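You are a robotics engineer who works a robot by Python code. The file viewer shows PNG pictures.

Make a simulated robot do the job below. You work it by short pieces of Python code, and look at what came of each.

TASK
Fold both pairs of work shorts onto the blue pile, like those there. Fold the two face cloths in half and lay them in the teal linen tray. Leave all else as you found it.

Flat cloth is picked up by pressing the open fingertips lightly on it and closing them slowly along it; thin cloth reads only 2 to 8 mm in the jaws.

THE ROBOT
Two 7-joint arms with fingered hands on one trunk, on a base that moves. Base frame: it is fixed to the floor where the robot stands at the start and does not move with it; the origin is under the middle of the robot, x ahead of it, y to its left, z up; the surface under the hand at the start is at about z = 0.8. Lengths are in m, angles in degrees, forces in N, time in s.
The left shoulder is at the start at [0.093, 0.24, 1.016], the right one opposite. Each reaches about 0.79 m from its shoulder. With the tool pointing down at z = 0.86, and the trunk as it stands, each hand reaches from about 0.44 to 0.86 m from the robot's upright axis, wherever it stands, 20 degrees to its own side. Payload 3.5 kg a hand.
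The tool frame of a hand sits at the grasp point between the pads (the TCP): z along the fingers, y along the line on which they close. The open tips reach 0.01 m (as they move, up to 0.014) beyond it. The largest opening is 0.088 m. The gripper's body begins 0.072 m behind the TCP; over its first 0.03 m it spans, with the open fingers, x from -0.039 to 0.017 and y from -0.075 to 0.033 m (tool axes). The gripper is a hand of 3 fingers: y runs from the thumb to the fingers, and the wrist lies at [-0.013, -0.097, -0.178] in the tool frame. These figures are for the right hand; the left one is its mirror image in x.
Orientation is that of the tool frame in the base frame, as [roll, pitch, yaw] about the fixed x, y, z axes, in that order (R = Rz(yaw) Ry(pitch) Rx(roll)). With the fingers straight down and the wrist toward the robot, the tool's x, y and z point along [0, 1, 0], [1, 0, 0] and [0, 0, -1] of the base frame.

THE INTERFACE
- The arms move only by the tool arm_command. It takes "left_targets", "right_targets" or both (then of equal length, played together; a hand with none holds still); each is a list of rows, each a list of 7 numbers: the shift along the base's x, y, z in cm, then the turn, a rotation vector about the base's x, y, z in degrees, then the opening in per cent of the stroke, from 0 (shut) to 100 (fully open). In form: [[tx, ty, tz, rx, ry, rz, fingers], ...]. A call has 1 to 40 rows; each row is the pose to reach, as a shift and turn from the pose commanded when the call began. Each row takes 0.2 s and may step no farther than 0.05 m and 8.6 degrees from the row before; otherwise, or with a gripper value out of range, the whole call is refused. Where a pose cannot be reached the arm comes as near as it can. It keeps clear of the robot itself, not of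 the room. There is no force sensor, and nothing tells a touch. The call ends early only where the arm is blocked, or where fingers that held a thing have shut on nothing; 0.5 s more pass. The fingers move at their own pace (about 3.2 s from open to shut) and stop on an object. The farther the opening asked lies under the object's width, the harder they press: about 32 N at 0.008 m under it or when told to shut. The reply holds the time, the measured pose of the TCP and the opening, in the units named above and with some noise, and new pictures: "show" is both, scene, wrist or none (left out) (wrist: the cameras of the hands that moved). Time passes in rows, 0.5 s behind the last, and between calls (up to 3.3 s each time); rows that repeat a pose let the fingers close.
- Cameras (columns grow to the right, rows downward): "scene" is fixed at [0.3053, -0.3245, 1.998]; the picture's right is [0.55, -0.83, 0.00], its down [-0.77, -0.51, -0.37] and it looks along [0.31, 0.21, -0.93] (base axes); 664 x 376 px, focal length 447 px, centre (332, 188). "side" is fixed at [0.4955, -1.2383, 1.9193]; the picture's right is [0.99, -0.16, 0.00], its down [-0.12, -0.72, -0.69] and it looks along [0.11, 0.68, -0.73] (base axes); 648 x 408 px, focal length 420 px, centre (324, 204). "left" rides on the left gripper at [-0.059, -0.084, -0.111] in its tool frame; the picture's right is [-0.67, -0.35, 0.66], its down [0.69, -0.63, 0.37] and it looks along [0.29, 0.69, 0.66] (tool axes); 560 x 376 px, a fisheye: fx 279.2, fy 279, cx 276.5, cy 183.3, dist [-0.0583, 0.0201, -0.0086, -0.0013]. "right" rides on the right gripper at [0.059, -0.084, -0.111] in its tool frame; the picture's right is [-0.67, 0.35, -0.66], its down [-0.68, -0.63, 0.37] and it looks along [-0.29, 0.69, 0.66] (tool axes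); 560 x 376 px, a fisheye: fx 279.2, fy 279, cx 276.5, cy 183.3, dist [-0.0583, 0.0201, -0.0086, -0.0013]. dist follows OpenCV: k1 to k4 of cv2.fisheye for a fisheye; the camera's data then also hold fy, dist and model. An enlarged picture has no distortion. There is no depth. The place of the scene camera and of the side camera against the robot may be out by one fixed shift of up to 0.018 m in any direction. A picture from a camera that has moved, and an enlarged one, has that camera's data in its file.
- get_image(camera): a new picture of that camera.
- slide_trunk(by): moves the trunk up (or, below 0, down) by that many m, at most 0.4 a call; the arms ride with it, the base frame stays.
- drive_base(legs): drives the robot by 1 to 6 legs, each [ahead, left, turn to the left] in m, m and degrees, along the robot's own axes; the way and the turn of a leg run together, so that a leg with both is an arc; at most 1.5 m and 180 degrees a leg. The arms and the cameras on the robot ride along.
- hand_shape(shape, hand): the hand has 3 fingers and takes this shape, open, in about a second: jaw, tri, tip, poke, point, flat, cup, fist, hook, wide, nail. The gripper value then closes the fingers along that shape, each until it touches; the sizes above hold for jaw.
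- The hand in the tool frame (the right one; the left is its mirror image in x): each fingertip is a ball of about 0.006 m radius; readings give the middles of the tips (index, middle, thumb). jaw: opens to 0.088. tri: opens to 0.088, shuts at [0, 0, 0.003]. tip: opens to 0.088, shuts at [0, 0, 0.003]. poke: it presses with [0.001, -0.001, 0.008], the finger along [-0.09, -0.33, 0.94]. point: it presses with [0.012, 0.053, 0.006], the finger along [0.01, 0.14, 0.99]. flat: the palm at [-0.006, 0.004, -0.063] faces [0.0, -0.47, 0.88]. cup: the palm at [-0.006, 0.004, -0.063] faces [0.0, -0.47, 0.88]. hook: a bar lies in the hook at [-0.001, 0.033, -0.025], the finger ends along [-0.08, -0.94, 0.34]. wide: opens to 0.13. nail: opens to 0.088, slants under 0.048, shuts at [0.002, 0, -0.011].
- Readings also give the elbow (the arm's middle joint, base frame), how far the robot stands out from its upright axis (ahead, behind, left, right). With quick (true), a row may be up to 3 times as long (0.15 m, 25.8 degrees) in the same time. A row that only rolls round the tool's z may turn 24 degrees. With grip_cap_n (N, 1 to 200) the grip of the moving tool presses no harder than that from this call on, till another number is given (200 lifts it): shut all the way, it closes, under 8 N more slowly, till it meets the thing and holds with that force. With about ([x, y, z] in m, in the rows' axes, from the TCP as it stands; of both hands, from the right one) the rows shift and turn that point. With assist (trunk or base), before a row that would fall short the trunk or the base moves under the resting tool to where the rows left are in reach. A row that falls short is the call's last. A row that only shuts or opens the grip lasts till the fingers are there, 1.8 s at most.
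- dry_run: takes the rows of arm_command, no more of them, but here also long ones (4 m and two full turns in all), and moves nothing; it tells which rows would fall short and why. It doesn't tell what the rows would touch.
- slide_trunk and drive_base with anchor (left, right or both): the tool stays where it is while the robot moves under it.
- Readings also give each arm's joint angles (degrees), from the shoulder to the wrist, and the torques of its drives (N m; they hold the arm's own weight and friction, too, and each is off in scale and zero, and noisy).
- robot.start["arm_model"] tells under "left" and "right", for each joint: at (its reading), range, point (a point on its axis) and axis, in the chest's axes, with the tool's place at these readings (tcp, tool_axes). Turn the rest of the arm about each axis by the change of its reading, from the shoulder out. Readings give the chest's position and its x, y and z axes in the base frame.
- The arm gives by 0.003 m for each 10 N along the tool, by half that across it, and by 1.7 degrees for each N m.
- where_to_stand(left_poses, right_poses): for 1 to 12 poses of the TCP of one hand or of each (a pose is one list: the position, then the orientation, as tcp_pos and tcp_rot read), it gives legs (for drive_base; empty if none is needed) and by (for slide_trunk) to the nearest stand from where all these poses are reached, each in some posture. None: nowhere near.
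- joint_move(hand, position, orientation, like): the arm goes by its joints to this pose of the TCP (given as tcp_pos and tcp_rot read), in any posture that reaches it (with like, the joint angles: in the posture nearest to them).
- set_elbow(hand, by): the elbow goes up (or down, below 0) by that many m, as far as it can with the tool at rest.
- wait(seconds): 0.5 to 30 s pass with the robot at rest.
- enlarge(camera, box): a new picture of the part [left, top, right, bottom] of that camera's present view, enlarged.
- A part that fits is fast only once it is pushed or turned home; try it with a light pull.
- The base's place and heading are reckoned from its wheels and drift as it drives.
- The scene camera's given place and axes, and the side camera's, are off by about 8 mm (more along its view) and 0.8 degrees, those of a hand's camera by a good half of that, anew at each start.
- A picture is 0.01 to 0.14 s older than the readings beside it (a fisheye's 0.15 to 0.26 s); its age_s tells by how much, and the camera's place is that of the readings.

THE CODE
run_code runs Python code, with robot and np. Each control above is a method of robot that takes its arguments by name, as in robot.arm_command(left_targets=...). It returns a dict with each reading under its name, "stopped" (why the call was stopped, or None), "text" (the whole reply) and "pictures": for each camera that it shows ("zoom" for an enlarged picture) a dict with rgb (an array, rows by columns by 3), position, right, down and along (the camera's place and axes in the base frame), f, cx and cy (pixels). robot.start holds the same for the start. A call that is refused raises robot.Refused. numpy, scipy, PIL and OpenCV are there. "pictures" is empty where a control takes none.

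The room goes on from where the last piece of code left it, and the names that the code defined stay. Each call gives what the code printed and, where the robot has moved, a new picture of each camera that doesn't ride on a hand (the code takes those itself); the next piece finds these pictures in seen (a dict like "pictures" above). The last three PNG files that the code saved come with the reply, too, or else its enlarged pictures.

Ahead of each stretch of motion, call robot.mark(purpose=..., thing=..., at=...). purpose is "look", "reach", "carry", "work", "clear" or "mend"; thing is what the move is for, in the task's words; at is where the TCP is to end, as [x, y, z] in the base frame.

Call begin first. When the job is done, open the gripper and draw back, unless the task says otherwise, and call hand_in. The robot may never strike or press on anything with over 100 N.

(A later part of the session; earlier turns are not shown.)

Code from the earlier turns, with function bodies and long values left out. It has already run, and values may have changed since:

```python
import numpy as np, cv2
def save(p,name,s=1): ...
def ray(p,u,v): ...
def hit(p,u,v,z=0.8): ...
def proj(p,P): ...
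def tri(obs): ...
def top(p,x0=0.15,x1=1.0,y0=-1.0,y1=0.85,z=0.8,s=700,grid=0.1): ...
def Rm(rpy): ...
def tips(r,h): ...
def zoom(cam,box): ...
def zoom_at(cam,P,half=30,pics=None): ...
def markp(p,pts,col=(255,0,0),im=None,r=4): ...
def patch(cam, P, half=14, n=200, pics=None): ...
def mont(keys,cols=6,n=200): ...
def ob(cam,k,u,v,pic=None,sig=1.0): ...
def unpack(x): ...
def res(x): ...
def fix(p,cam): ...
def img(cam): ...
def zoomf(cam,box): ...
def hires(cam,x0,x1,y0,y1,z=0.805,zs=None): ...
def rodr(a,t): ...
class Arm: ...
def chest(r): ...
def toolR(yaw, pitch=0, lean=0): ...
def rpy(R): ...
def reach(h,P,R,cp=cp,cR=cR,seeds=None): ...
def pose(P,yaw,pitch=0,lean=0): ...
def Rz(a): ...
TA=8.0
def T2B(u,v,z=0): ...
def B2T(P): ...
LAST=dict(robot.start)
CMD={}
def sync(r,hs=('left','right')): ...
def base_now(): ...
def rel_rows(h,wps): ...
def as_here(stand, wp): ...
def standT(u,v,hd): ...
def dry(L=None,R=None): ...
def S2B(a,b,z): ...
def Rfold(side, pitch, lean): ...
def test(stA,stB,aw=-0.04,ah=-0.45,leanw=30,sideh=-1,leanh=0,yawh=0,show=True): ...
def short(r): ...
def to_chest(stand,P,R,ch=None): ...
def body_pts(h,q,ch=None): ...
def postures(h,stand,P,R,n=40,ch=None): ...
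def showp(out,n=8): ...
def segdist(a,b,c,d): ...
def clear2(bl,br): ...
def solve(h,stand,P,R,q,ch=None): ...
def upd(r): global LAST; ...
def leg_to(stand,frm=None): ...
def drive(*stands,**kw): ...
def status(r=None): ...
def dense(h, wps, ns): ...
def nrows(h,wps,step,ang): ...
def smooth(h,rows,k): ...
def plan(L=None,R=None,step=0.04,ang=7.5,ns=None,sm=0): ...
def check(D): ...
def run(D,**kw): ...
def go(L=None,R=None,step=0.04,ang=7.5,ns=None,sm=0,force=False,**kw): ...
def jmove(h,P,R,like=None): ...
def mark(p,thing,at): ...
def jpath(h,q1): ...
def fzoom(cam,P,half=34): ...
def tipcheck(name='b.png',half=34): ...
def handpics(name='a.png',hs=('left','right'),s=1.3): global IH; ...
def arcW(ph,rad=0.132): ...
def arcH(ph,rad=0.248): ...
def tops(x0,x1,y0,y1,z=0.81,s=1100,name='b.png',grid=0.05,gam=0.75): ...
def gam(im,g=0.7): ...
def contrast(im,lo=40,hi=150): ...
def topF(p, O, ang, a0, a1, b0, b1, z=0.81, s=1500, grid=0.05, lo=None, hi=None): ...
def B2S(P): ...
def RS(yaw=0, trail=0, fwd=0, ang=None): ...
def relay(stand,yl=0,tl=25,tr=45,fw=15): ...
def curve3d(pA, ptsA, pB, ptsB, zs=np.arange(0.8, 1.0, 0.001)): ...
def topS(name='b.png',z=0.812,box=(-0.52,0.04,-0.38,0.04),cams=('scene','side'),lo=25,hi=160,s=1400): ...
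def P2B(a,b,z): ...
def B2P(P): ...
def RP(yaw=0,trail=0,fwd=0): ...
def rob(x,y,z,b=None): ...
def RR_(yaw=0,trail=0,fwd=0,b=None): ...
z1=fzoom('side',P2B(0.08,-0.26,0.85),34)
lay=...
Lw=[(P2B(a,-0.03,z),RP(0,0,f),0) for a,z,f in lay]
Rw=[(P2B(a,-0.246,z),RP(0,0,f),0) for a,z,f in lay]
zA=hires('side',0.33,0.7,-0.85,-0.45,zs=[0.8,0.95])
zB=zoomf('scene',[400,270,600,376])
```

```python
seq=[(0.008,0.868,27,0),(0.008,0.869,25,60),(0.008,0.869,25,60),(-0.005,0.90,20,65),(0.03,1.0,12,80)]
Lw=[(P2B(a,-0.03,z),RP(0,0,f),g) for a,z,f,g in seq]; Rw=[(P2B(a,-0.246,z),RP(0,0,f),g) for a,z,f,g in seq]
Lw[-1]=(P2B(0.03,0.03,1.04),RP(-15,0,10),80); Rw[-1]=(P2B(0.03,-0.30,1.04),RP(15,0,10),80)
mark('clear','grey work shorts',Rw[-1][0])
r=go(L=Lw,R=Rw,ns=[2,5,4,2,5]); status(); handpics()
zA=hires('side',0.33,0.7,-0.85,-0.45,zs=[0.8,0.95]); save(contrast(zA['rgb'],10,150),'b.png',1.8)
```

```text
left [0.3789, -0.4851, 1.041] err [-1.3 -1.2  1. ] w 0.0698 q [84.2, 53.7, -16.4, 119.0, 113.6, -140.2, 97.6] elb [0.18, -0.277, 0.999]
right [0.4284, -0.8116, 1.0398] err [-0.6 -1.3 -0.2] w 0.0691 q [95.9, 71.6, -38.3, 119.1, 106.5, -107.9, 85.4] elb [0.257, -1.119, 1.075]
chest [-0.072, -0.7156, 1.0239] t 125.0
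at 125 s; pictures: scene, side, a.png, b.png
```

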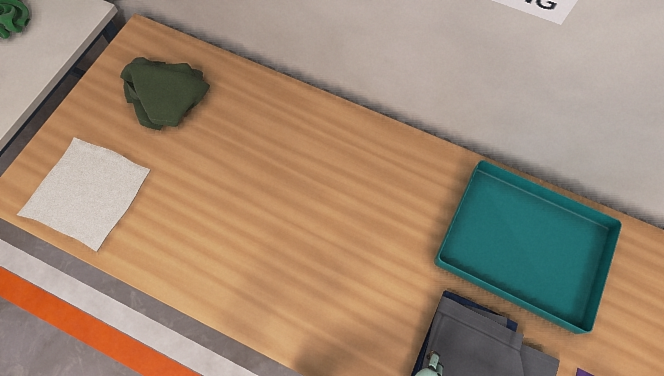

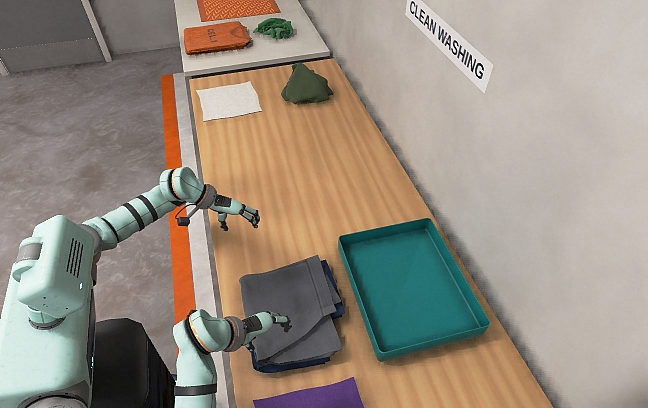

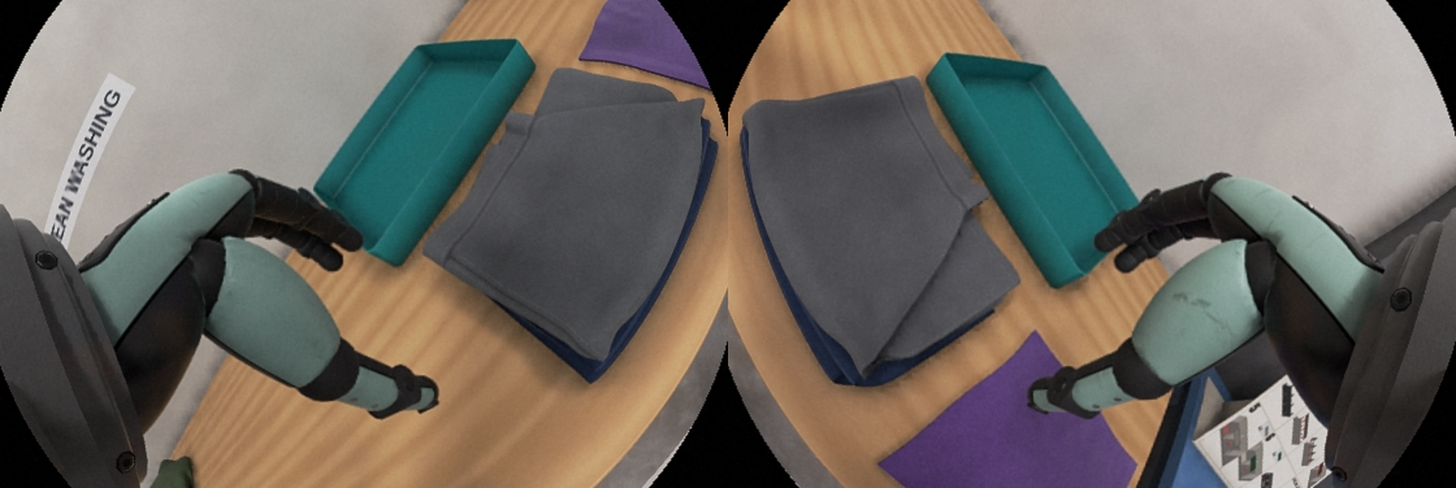

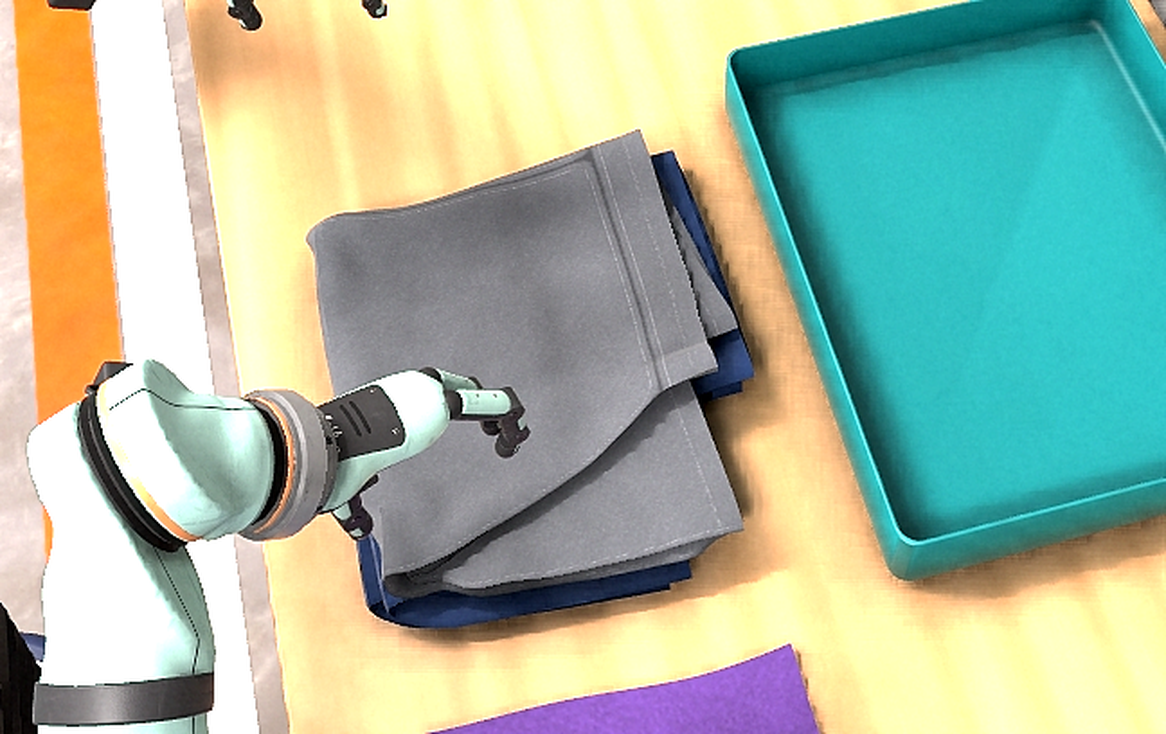

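```python
PUR_IH=dict(IH); PUR_base=base_now()
im=top(IH['right'],0.25,1.0,-1.45,-0.7,z=0.804,s=900,grid=0.05); save(im,'c.png')
zg=fzoom('scene',[0.68,0.56,0.85],40); save(contrast(zg['rgb'],10,120),'a.png',1.9)
zg2=fzoom('side',[0.68,0.56,0.85],30); save(contrast(zg2['rgb'],10,120),'b.png',1.8)
```

```text
at 125 s; pictures: c.png, a.png, b.png
```

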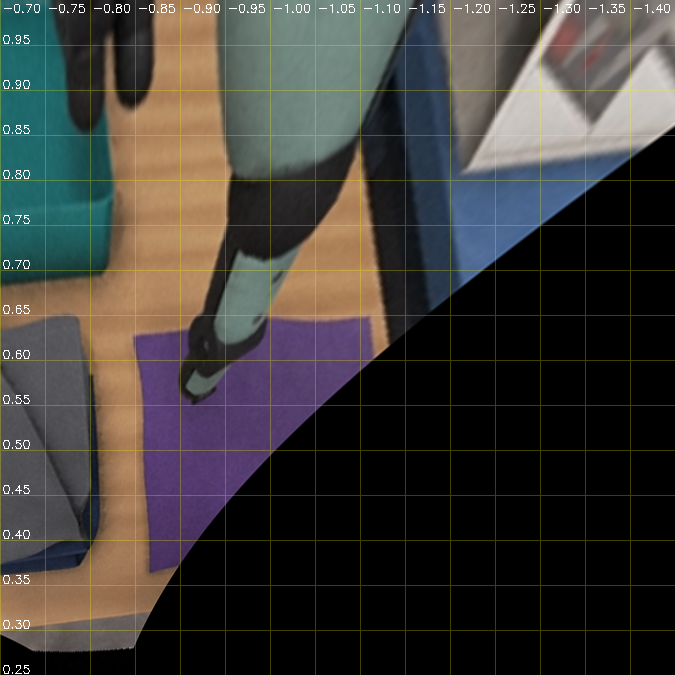

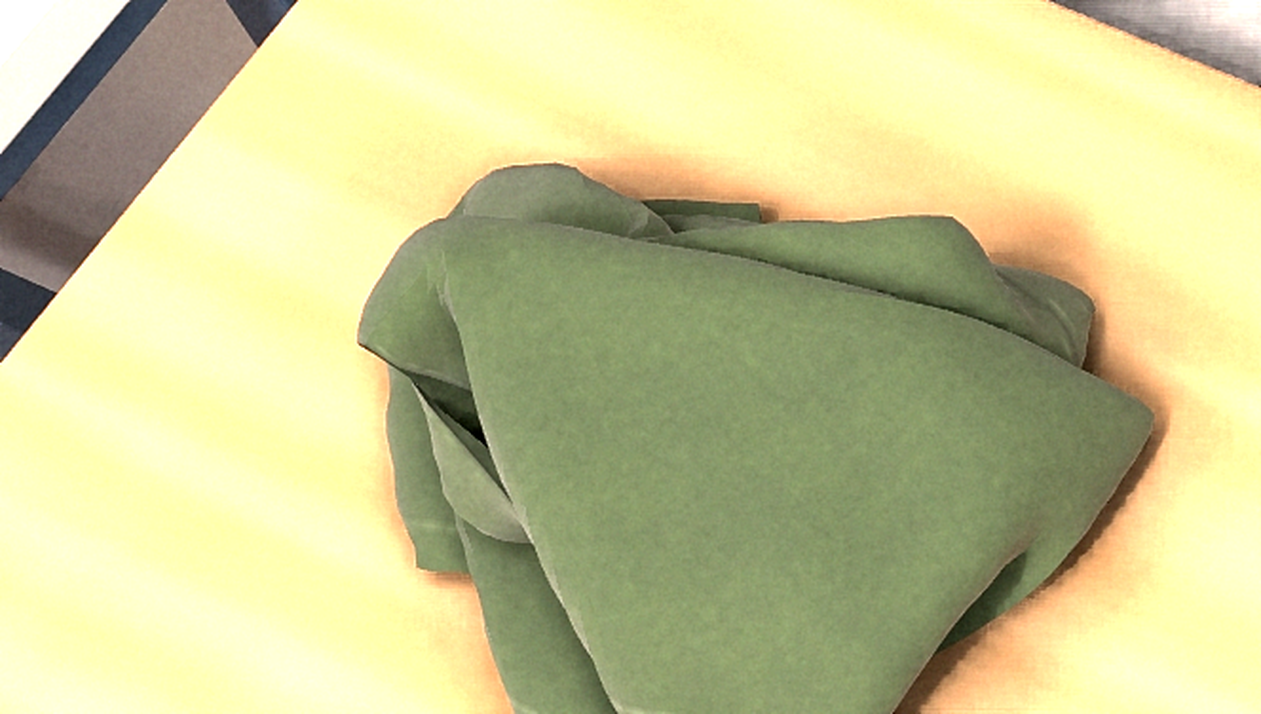

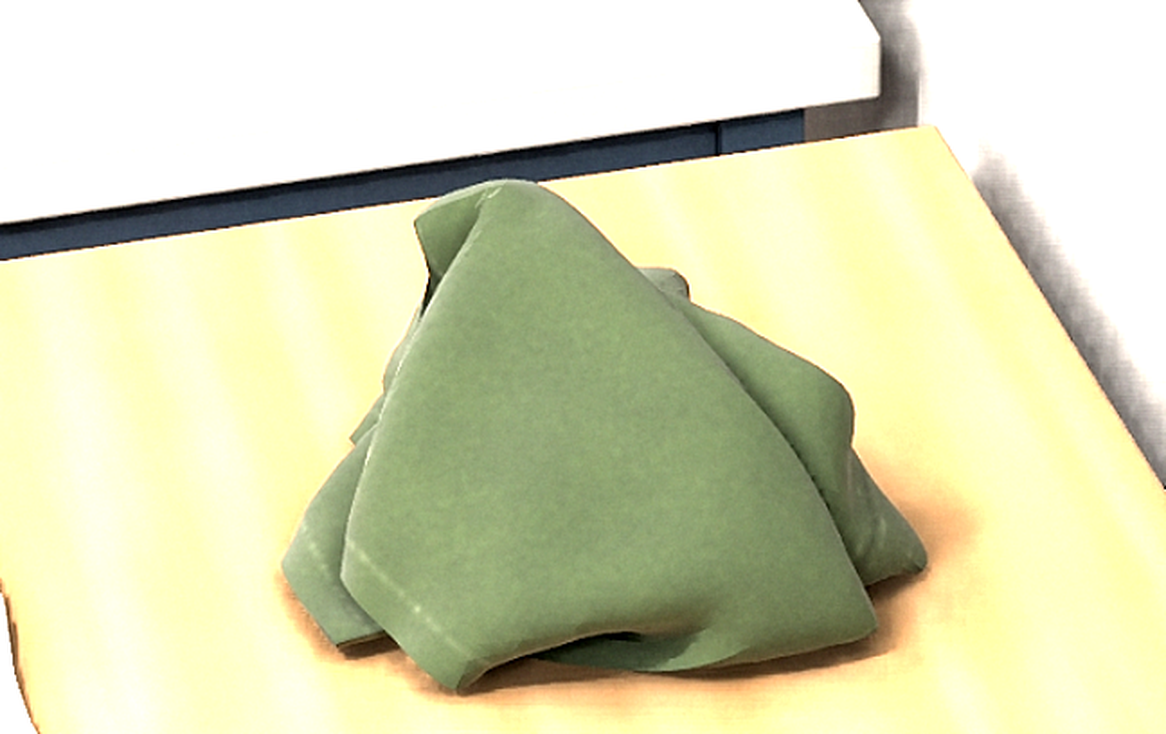

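```python
X,e=tri([(zg,445/1.9,250/1.9),(zg2,497/1.8,190/1.8)]); print('apex',X,B2T(X),e[0])
X,e=tri([(zg,360/1.9,343/1.9),(zg2,415/1.8,222/1.8)]); print('corner',X,B2T(X),e[0])
X,e=tri([(zg,1155/1.9,420/1.9),(zg2,875/1.8,630/1.8)]); print('right',X,B2T(X),e[0])
mark('reach','green work shorts',T2B(0.68,0.42,0.9))
r=drive(standT(-0.05,0.17,0)); status(); handpics()
```

```text
apex [0.6536 0.5843 0.9159] [0.7285 0.4876 0.9159] 0.002484018436861422
corner [0.6206 0.6019 0.8941] [0.6983 0.5097 0.8941] 0.0002213157369352188
right [0.7733 0.4198 0.813 ] [0.8242 0.3081 0.813 ] 0.00028763629661913726
base [-0.0712, 0.1616, 7.5] t 129.8
left [0.4466, 0.3948, 1.0405] err [0. 0. 0.] w 0.0698 q [84.0, 53.7, -16.3, 119.2, 113.4, -140.2, 97.7] elb [0.249, 0.605, 0.999]
right [0.4937, 0.0679, 1.0402] err [0. 0. 0.] w 0.0691 q [96.0, 71.6, -38.4, 119.2, 106.5, -108.0, 85.7] elb [0.321, -0.238, 1.076]
chest [-0.0058, 0.1672, 1.024] t 129.8
at 130 s; pictures: scene, side, a.png
```

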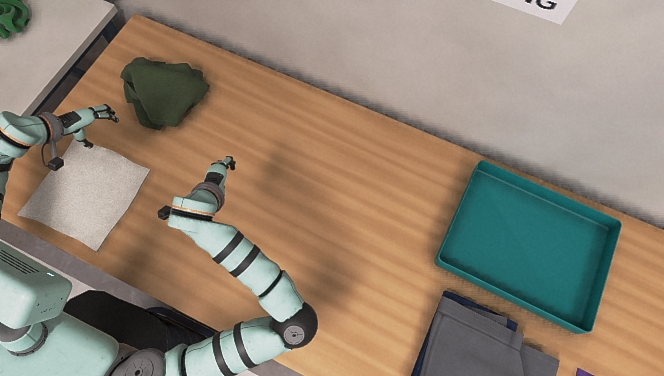

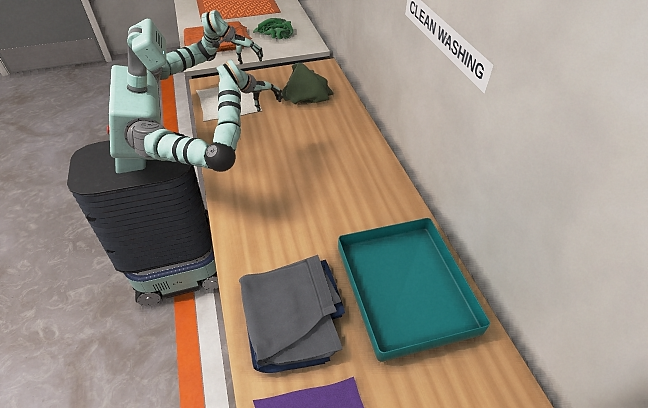

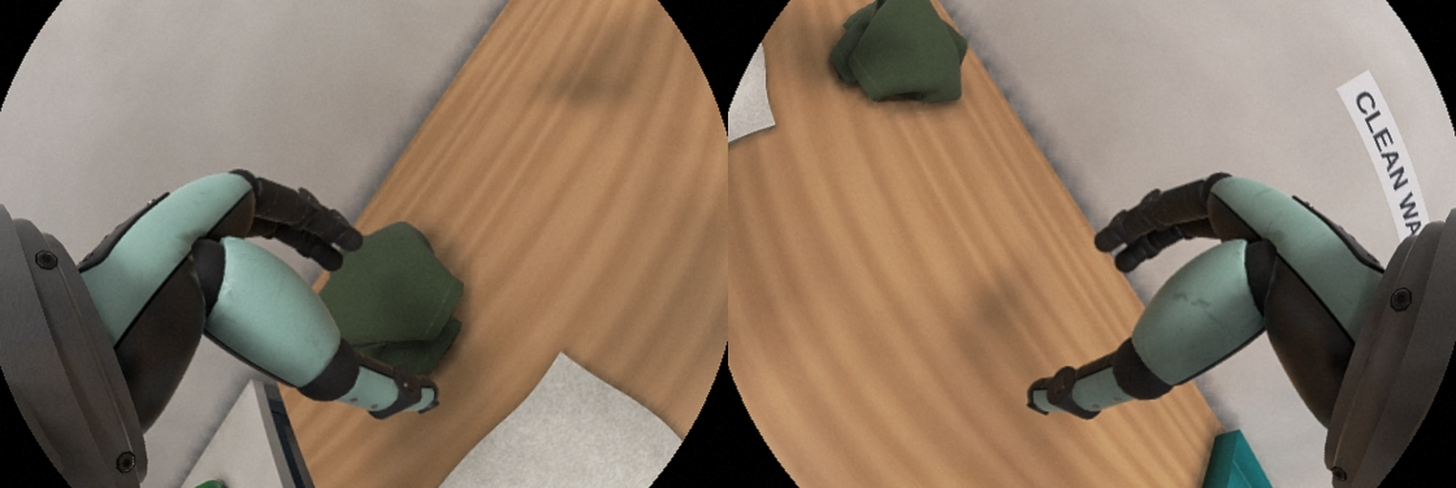

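```python
z1=zoom('left',[235,160,375,300]); save(contrast(z1['rgb'],10,110),'a.png',1.7)
z2=zoom('right',[70,0,195,100]); save(contrast(z2['rgb'],10,110),'b.png',1.7)
tipcheck('c.png')
```

```text
at 130 s; pictures: a.png, b.png, c.png
```

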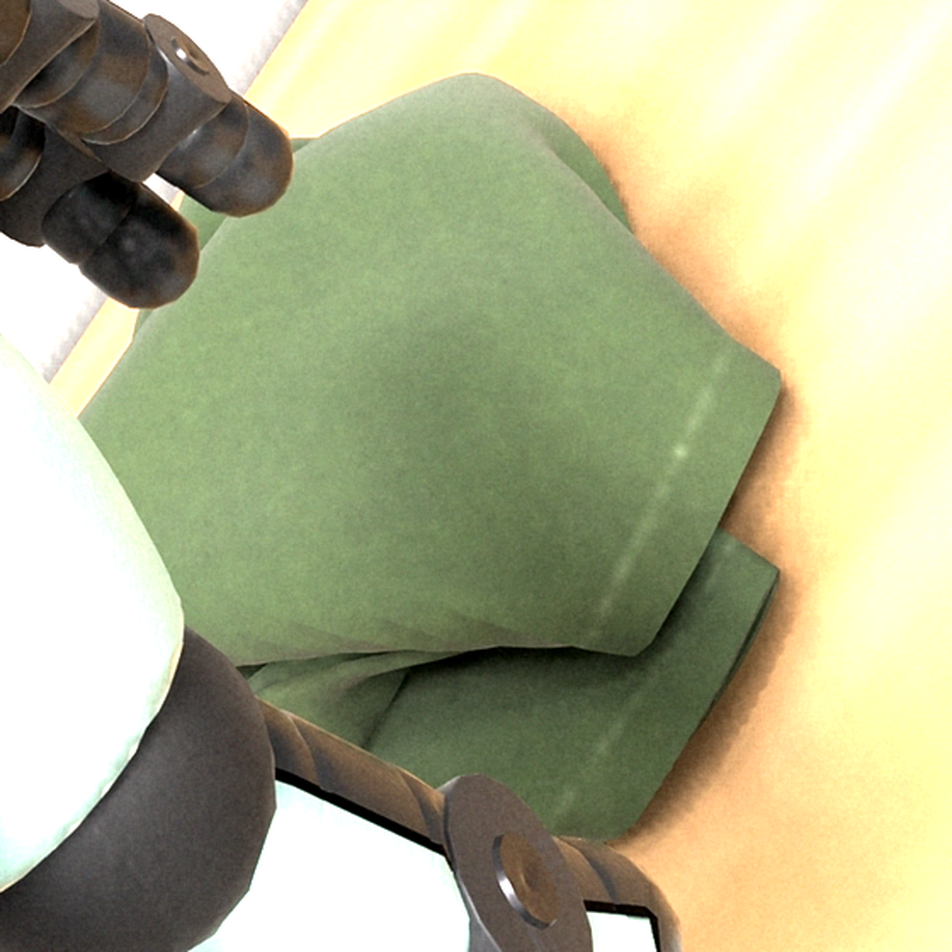

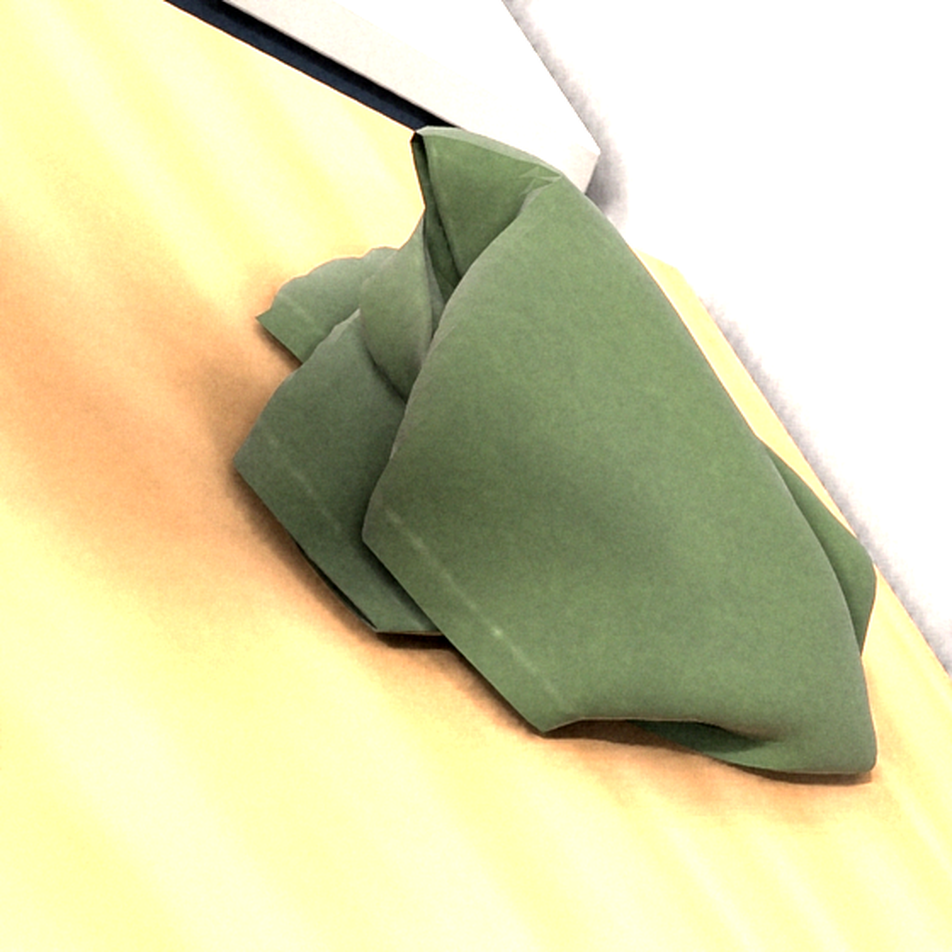

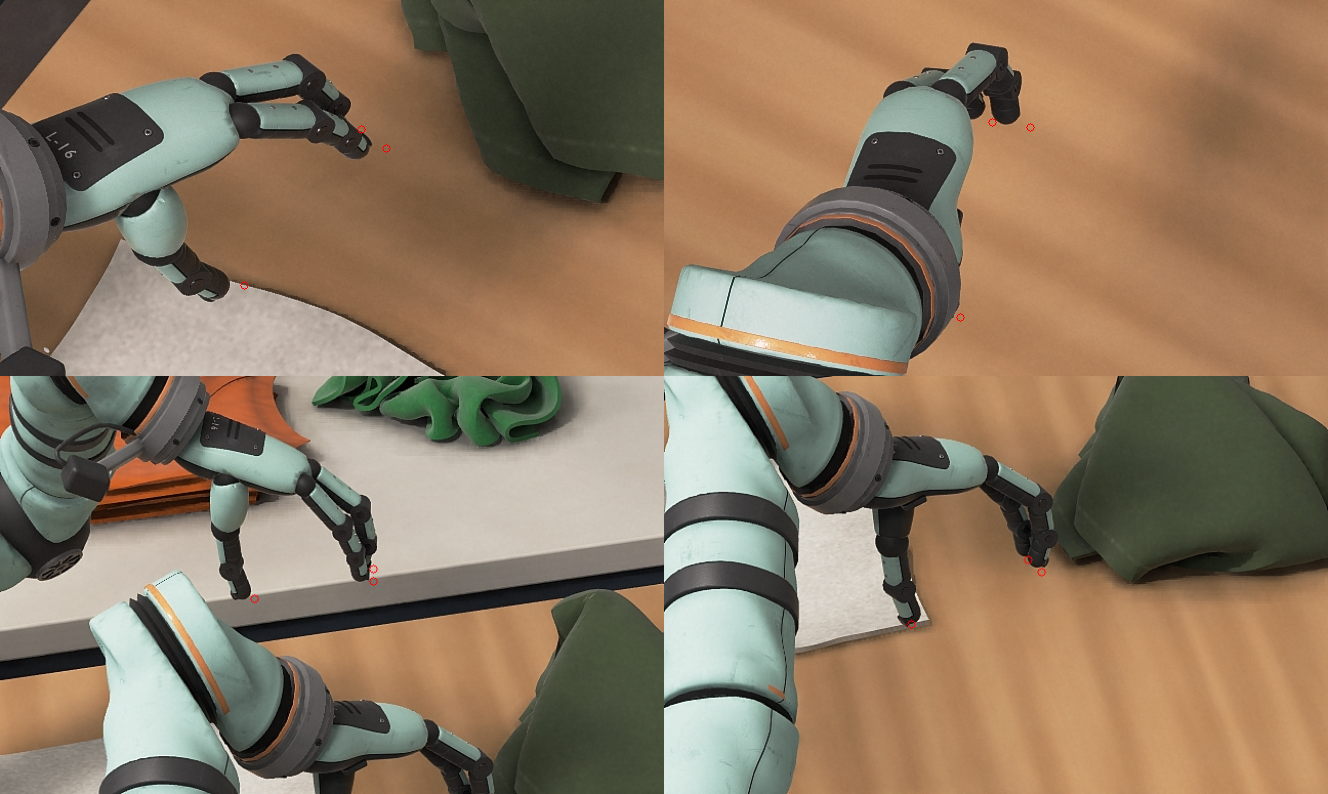

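```python
save(zoomf('side',[170,0,335,85])['rgb'],'a.png',2)
save(zoomf('scene',[0,0,130,140])['rgb'],'b.png',1.5)
save(np.hstack([PUR_IH['right']['rgb'][200:,300:],IH['left']['rgb'][200:,30:290]]),'c.png',2.5)
```

```text
at 130 s; pictures: a.png, b.png, c.png
```

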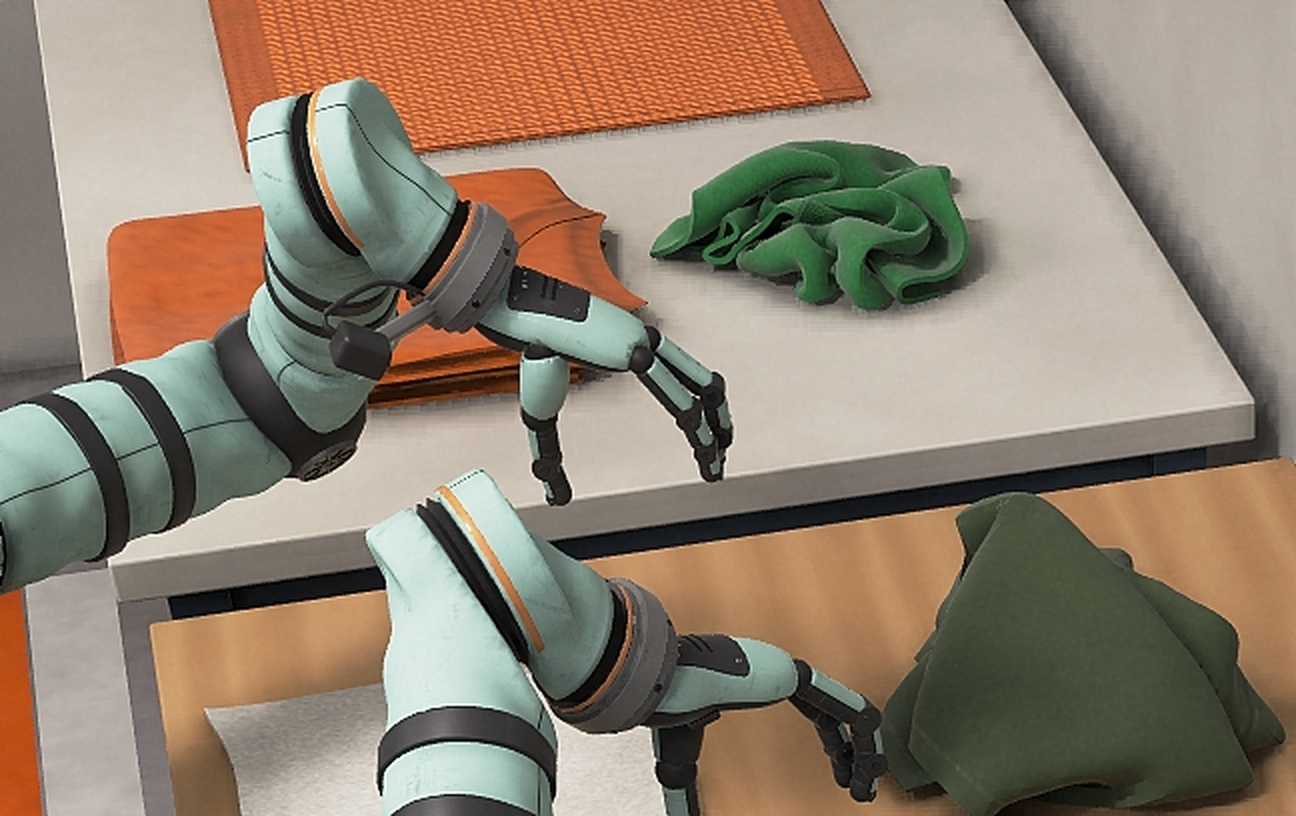

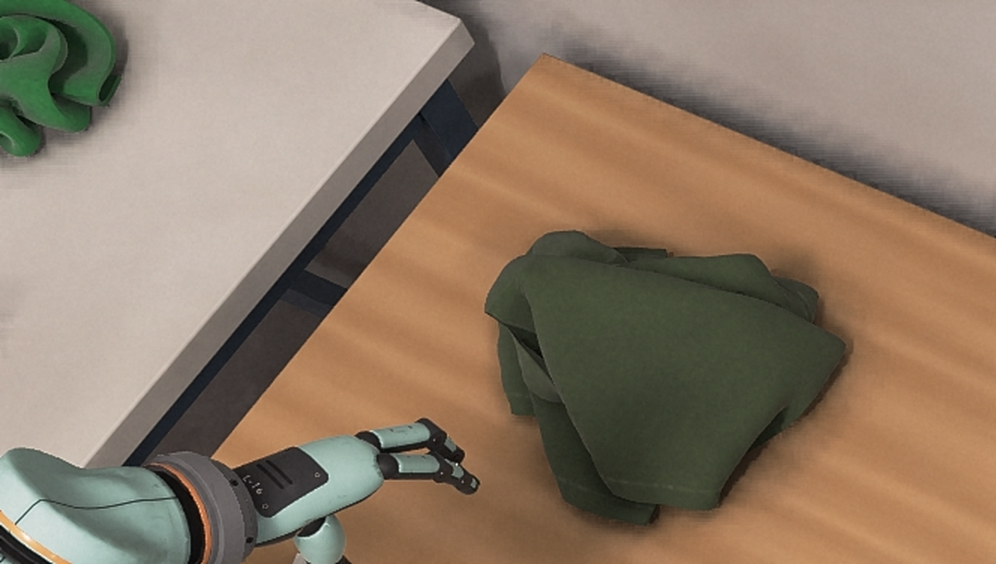

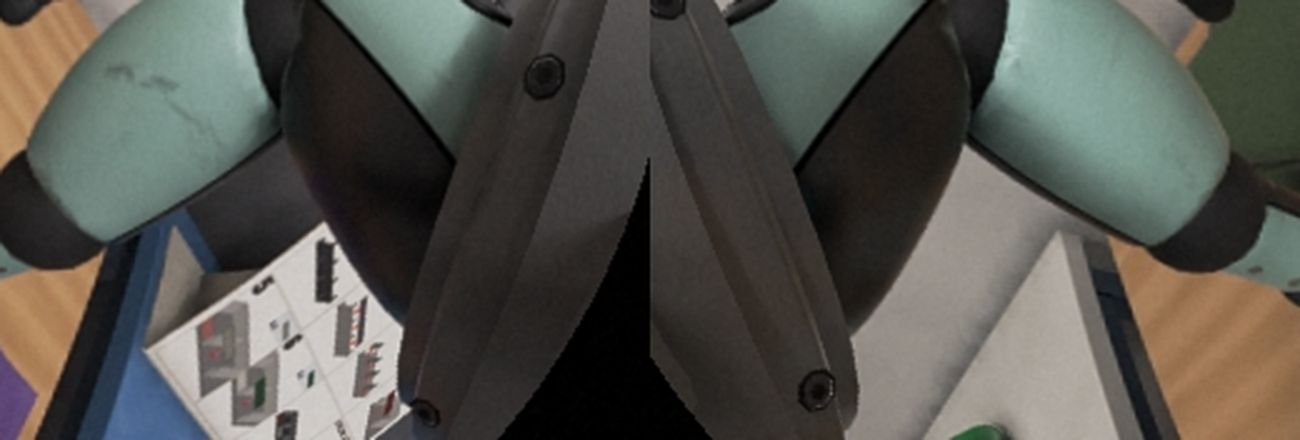

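```python
HP={}
for nm,a,b_ in (('hemR',(778,372),(545,735)),('hemL',(640,655),(365,540)),('dot',(680,452),(497,632)),('low corner',(779,570),(377,630))):
    X,e=tri([(z1,a[0]/1.7,a[1]/1.7),(z2,b_[0]/1.7,b_[1]/1.7)]); HP[nm]=X; print(nm,X,B2T(X),round(e[0],4))
zg3=zoomf('scene',[105,40,225,140])
print(B2T(hit(zg3,380,325,0.81)),B2T(hit(zg3,290,313,0.84)))
save(contrast(zoom('right',[85,0,135,60])['rgb'],10,100),'a.png',1.6)
save(contrast(zoomf('scene',[112,52,172,112])['rgb'],10,100),'b.png',2)
```

```text
hemR [0.6271 0.4024 0.7914] [0.677  0.3112 0.7914] 0.0006
hemL [0.5924 0.4727 0.802 ] [0.6524 0.3857 0.802 ] 0.0011
dot [0.6152 0.4299 0.8127] [0.669  0.3401 0.8127] 0.0007
low corner [0.5816 0.4329 0.7991] [0.6362 0.3478 0.7991] 0.0005
[0.6615 0.3226 0.81  ] [0.6303 0.3734 0.84  ]
at 130 s; pictures: a.png, b.png
```

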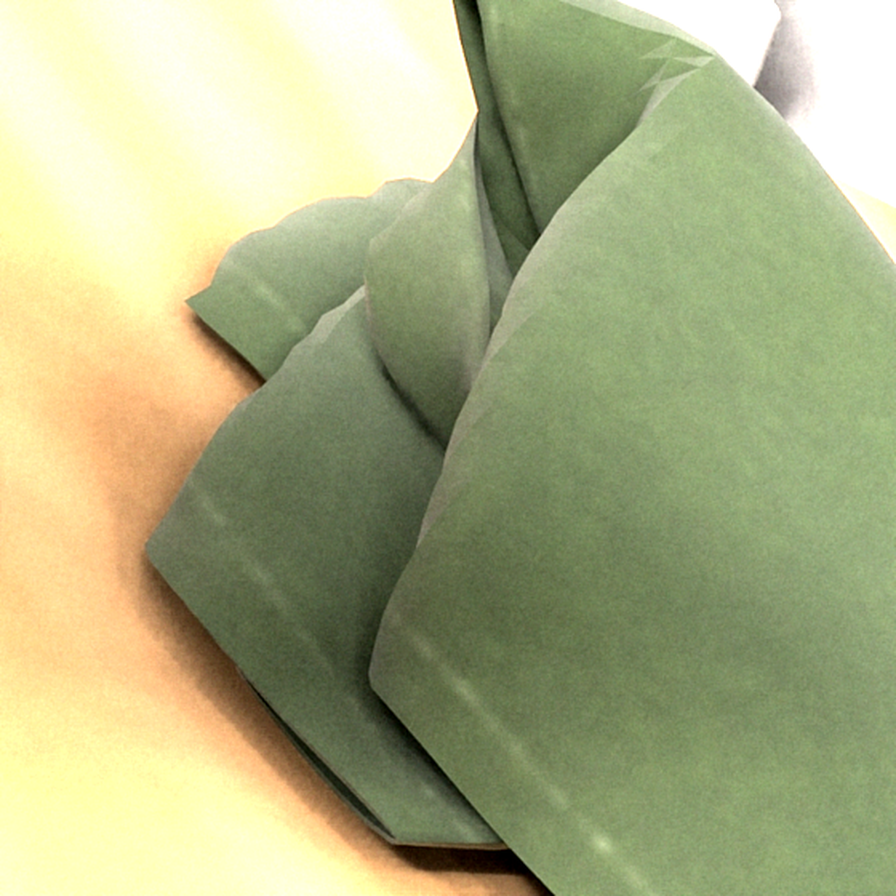

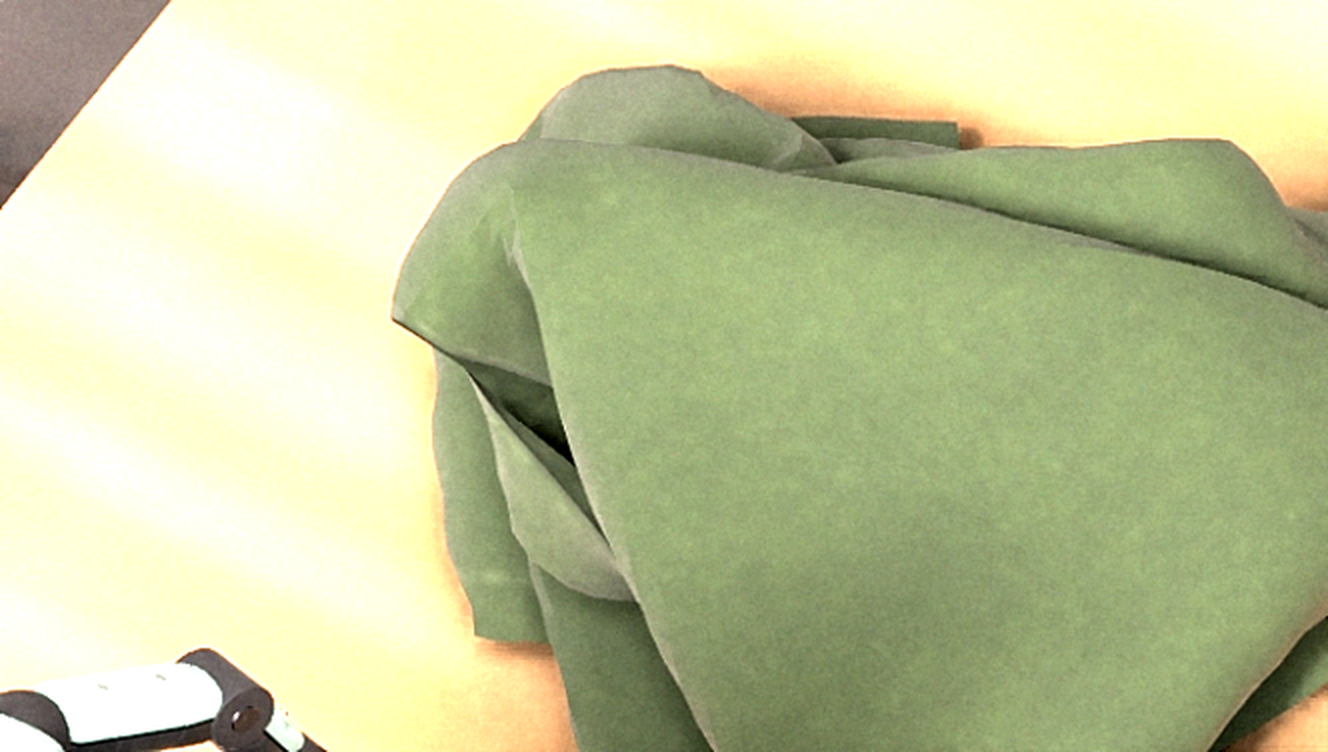

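```python
OFF=np.array([0.005,-0.008,0])
def w2t(p): q=dict(p); q['position']=np.array(p['position'])+OFF; return q
def Tt(X): return B2T(X).round(3)
for nm,s_,d_,l_,r_ in (('hemR',(380,325),(460,692),(778,372),(545,735)),('hemL',(284,308),(342,578),(640,655),(365,540)),('low corner',(320,339),(338,645),(779,570),(377,630)),('hollow',(446,231),(690,632),None,(772,740)),('neck',(164,141),(415,222),None,(415,135))):
    o=[(w2t(zg3),*s_),(w2t(zg2),d_[0]/1.8,d_[1]/1.8),(z2,r_[0]/1.7,r_[1]/1.7)]+([(z1,l_[0]/1.7,l_[1]/1.7)] if l_ else [])
    X,e=tri(o); HP[nm]=X; print(nm,X,Tt(X),np.round(e,4),'fixed only',Tt(tri(o[:2])[0]))
a=HP['hemL']-HP['hemR']; b_=HP['hollow']-HP['hemR']; print(np.linalg.norm(a),np.linalg.norm(b_),np.degrees(np.arccos(a@b_/np.linalg.norm(a)/np.linalg.norm(b_))))
```

```text
hemR [0.618  0.4005 0.8047] [0.668 0.311 0.805] [0.0058 0.0034 0.008  0.0022] fixed only [0.669 0.319 0.803]
hemL [0.5832 0.4676 0.8155] [0.643 0.382 0.816] [0.0047 0.0036 0.0077 0.0021] fixed only [0.642 0.386 0.817]
low corner [0.5772 0.4312 0.8089] [0.632 0.347 0.809] [0.0041 0.0039 0.0057 0.0028] fixed only [0.632 0.347 0.814]
hollow [0.7061 0.3964 0.8275] [0.754 0.294 0.828] [0.0072 0.0014 0.0085] fixed only [0.757 0.306 0.821]
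neck [0.628  0.5899 0.8925] [0.704 0.497 0.893] [0.0052 0.0042 0.0093] fixed only [0.702 0.502 0.894]
0.07637464792926055 0.09106120192513761 116.40932792097003
at 130 s; pictures: none, as the robot has not moved
```

```python
def RT(yaw=0,trail=0,fwd=0): return RS(yaw,trail,fwd,ang=TA)
GN=T2B(0.711,0.494,0.884); RN=Rz(TA+30)@toolR(0,22)
D=plan(L=[(GN+[-0.03,-0.02,0.10],RN,55),(GN-0.05*RN[:,2],RN,55)]); print(check(D),short(dry(L=[D['left'][-1],(GN,RN,55),(GN+[-0.02,-0.02,0.1],RN,0)])))
mark('reach','green work shorts',GN)
r=run(D); status(); handpics()
save(contrast(zoom('left',[190,130,420,360])['rgb'],10,120),'b.png',1.5)
```

```text
OK OK
left [0.6205, 0.5774, 0.9297] err [-0.1  0.8 -0.7] w 0.0483 q [74.2, 47.7, -24.6, 84.0, 46.0, -105.0, 87.4] elb [0.246, 0.591, 0.939]
right [0.4939, 0.0685, 1.0402] err [0.2 0.6 0. ] w 0.0691 q [96.0, 71.6, -38.4, 119.2, 106.5, -108.0, 85.7] elb [0.32, -0.238, 1.076]
chest [-0.0051, 0.1679, 1.024] t 132.1
at 132 s; pictures: scene, side, a.png, b.png
```

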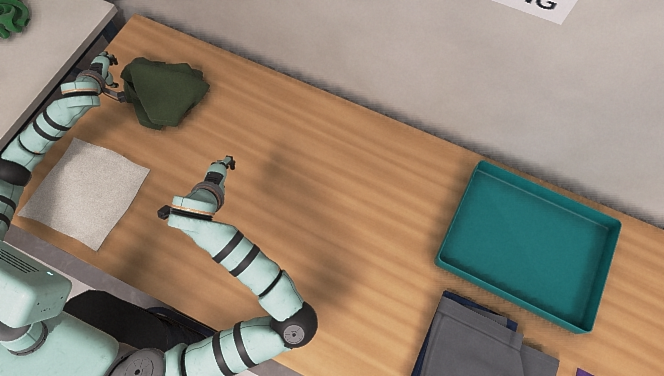

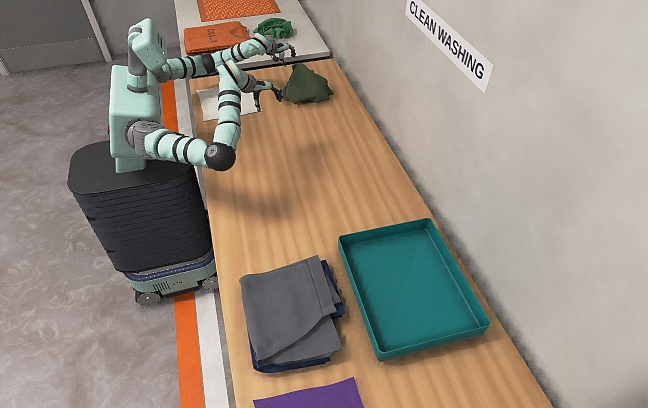

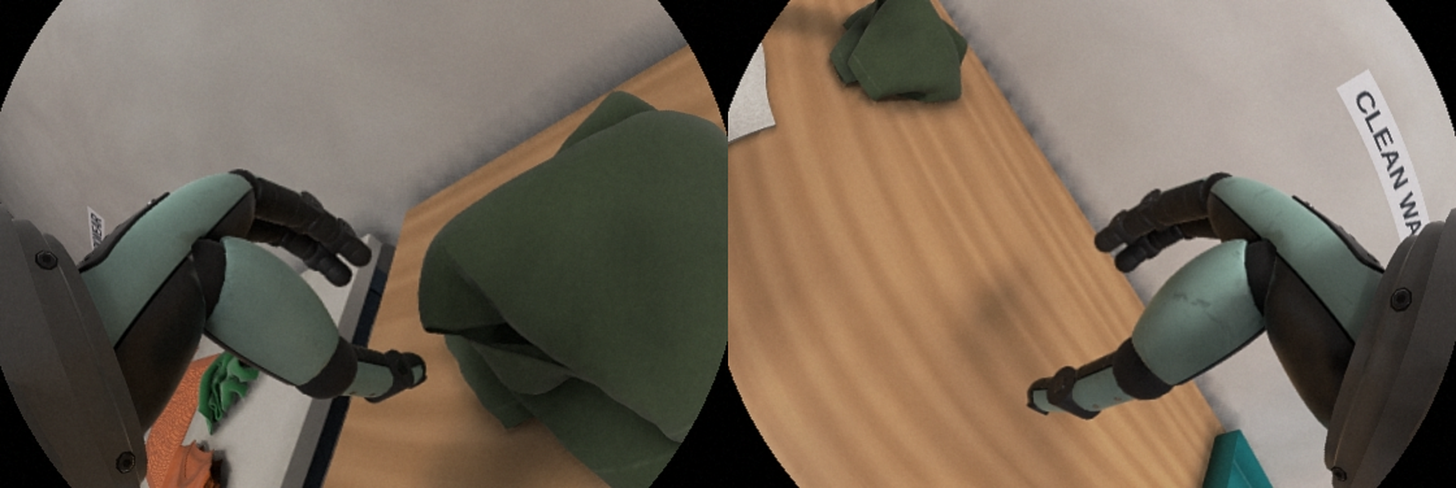

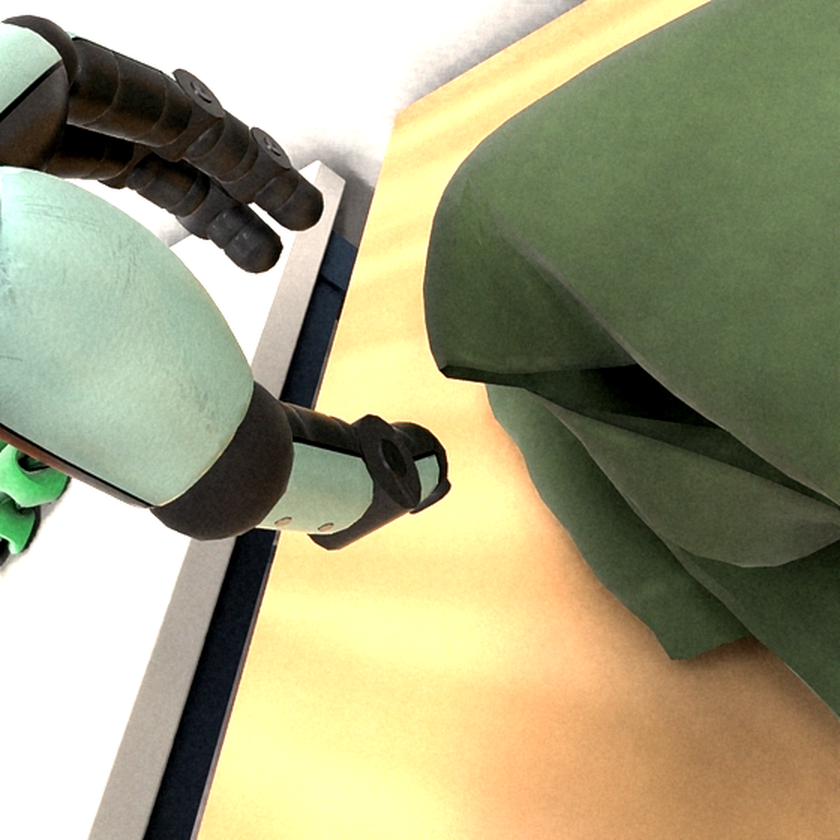

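```python
ref=fzoom('scene',[0.68,0.53,0.85],45)
for d in (0.034,0.022,0.011,0.0):
    r=go(L=[(GN-d*RN[:,2],RN,55)],ns=[1]); e=np.array(LAST['left_tcp_pos'])-CMD['left'][0]; print(d,(e*1000).round(1),LAST['left_joint torques'],LAST['left_gripper_width'])
    if np.linalg.norm(e)>0.0025: break
handpics(); save(contrast(zoom('left',[190,130,420,360])['rgb'],10,120),'b.png',1.5)
```

```text
0.034 [ 0.2  0.5 -0.8] [14.03, 6.75, 4.48, 2.27, -0.43, 0.13, 0.08] 0.0483
0.022 [ 0.2  1.3 -0.9] [13.93, 7.03, 5.01, 2.78, -0.37, 0.07, 0.15] 0.0483
0.011 [ 0.2  1.3 -0.5] [14.01, 7.1, 4.88, 2.8, -0.34, 0.07, 0.14] 0.0483
0.0 [ 0.4  1.1 -0.4] [14.47, 6.52, 4.83, 2.94, -0.33, 0.02, 0.12] 0.0483
at 134 s; pictures: scene, side, a.png, b.png
```

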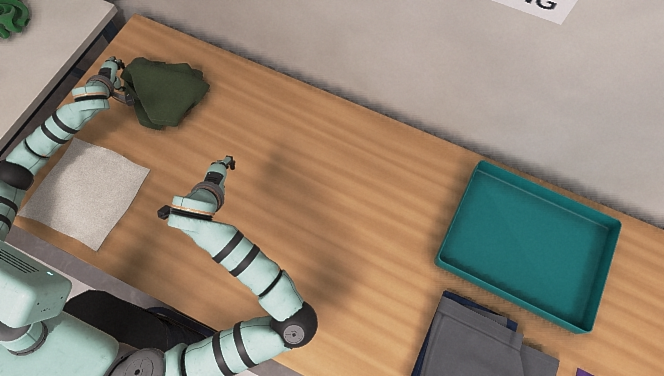

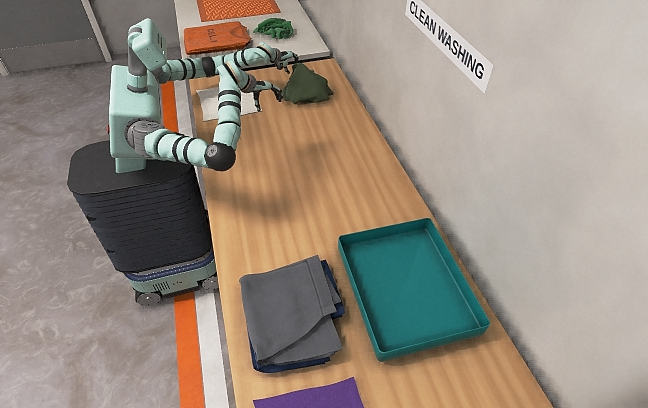

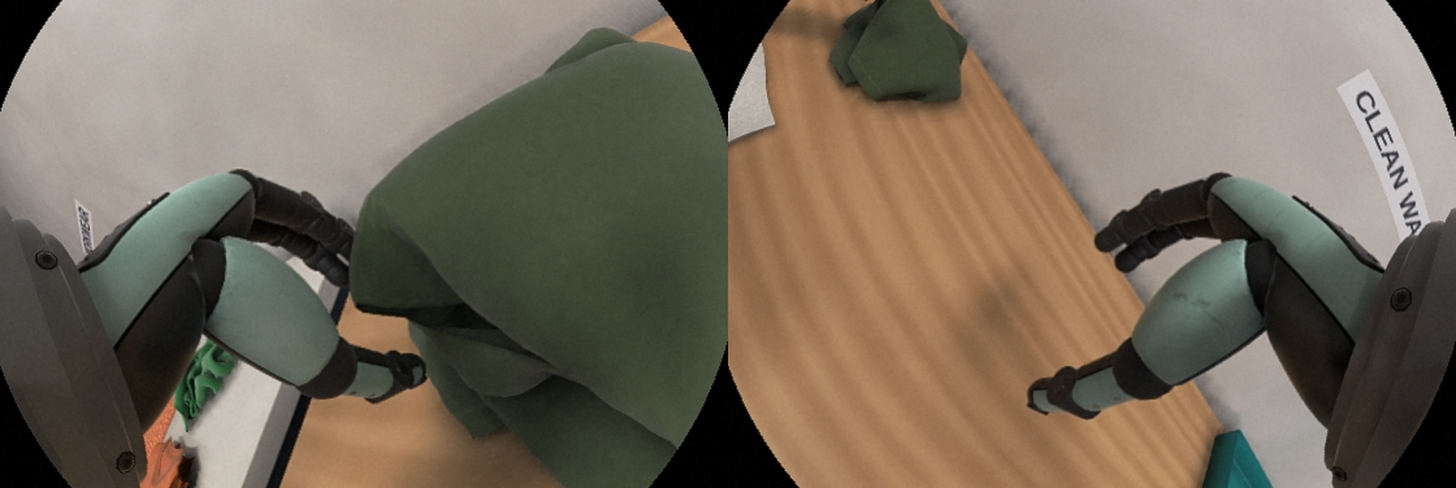

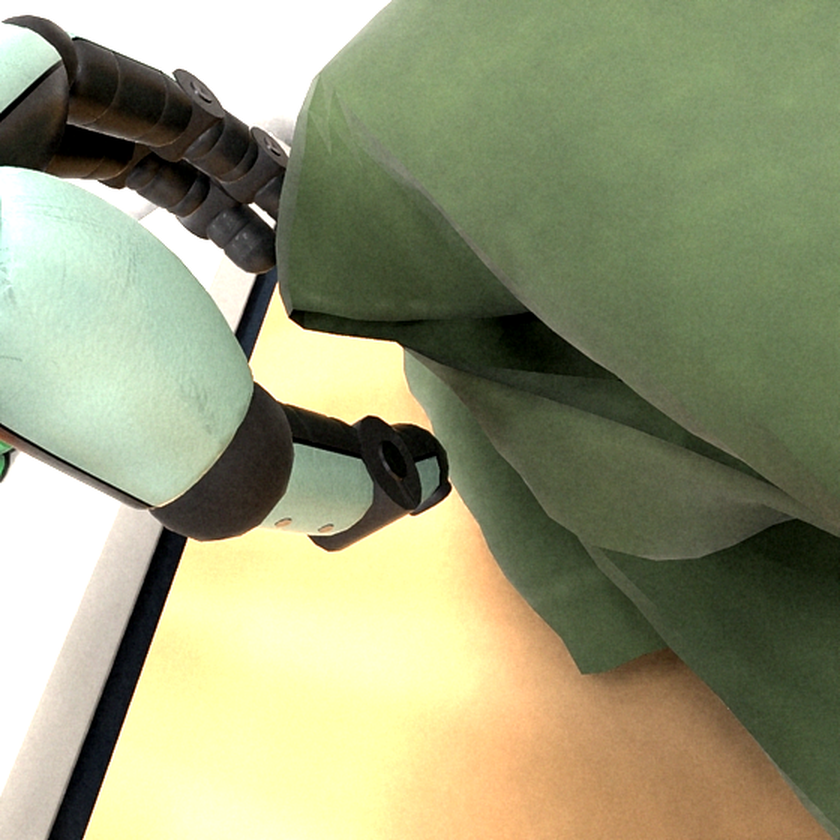

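```python
zc=zoom('left',[190,130,420,360]); zp=dict(zc); zp['position']=zc['position']-0.05*RN[:,2]
for nm,a,b_ in(('corner',(443,373),(293,316)),('apex',(470,165),(322,85))):
    X,e=tri([(zp,a[0]/1.5,a[1]/1.5),(zc,b_[0]/1.5,b_[1]/1.5)]); print(nm,Tt(X),'tool',RN.T@(X-GN),e)
```

```text
corner [0.702 0.487 0.894] tool [-0.0015 -0.0066 -0.0134] [np.float64(0.0003487642223325113), np.float64(0.000348764222332511)]
apex [0.74  0.472 0.911] tool [-0.0335  0.0233 -0.0202] [np.float64(0.0020194147530988487), np.float64(0.002019414753098668)]
at 134 s; pictures: 353_zoom.png
```

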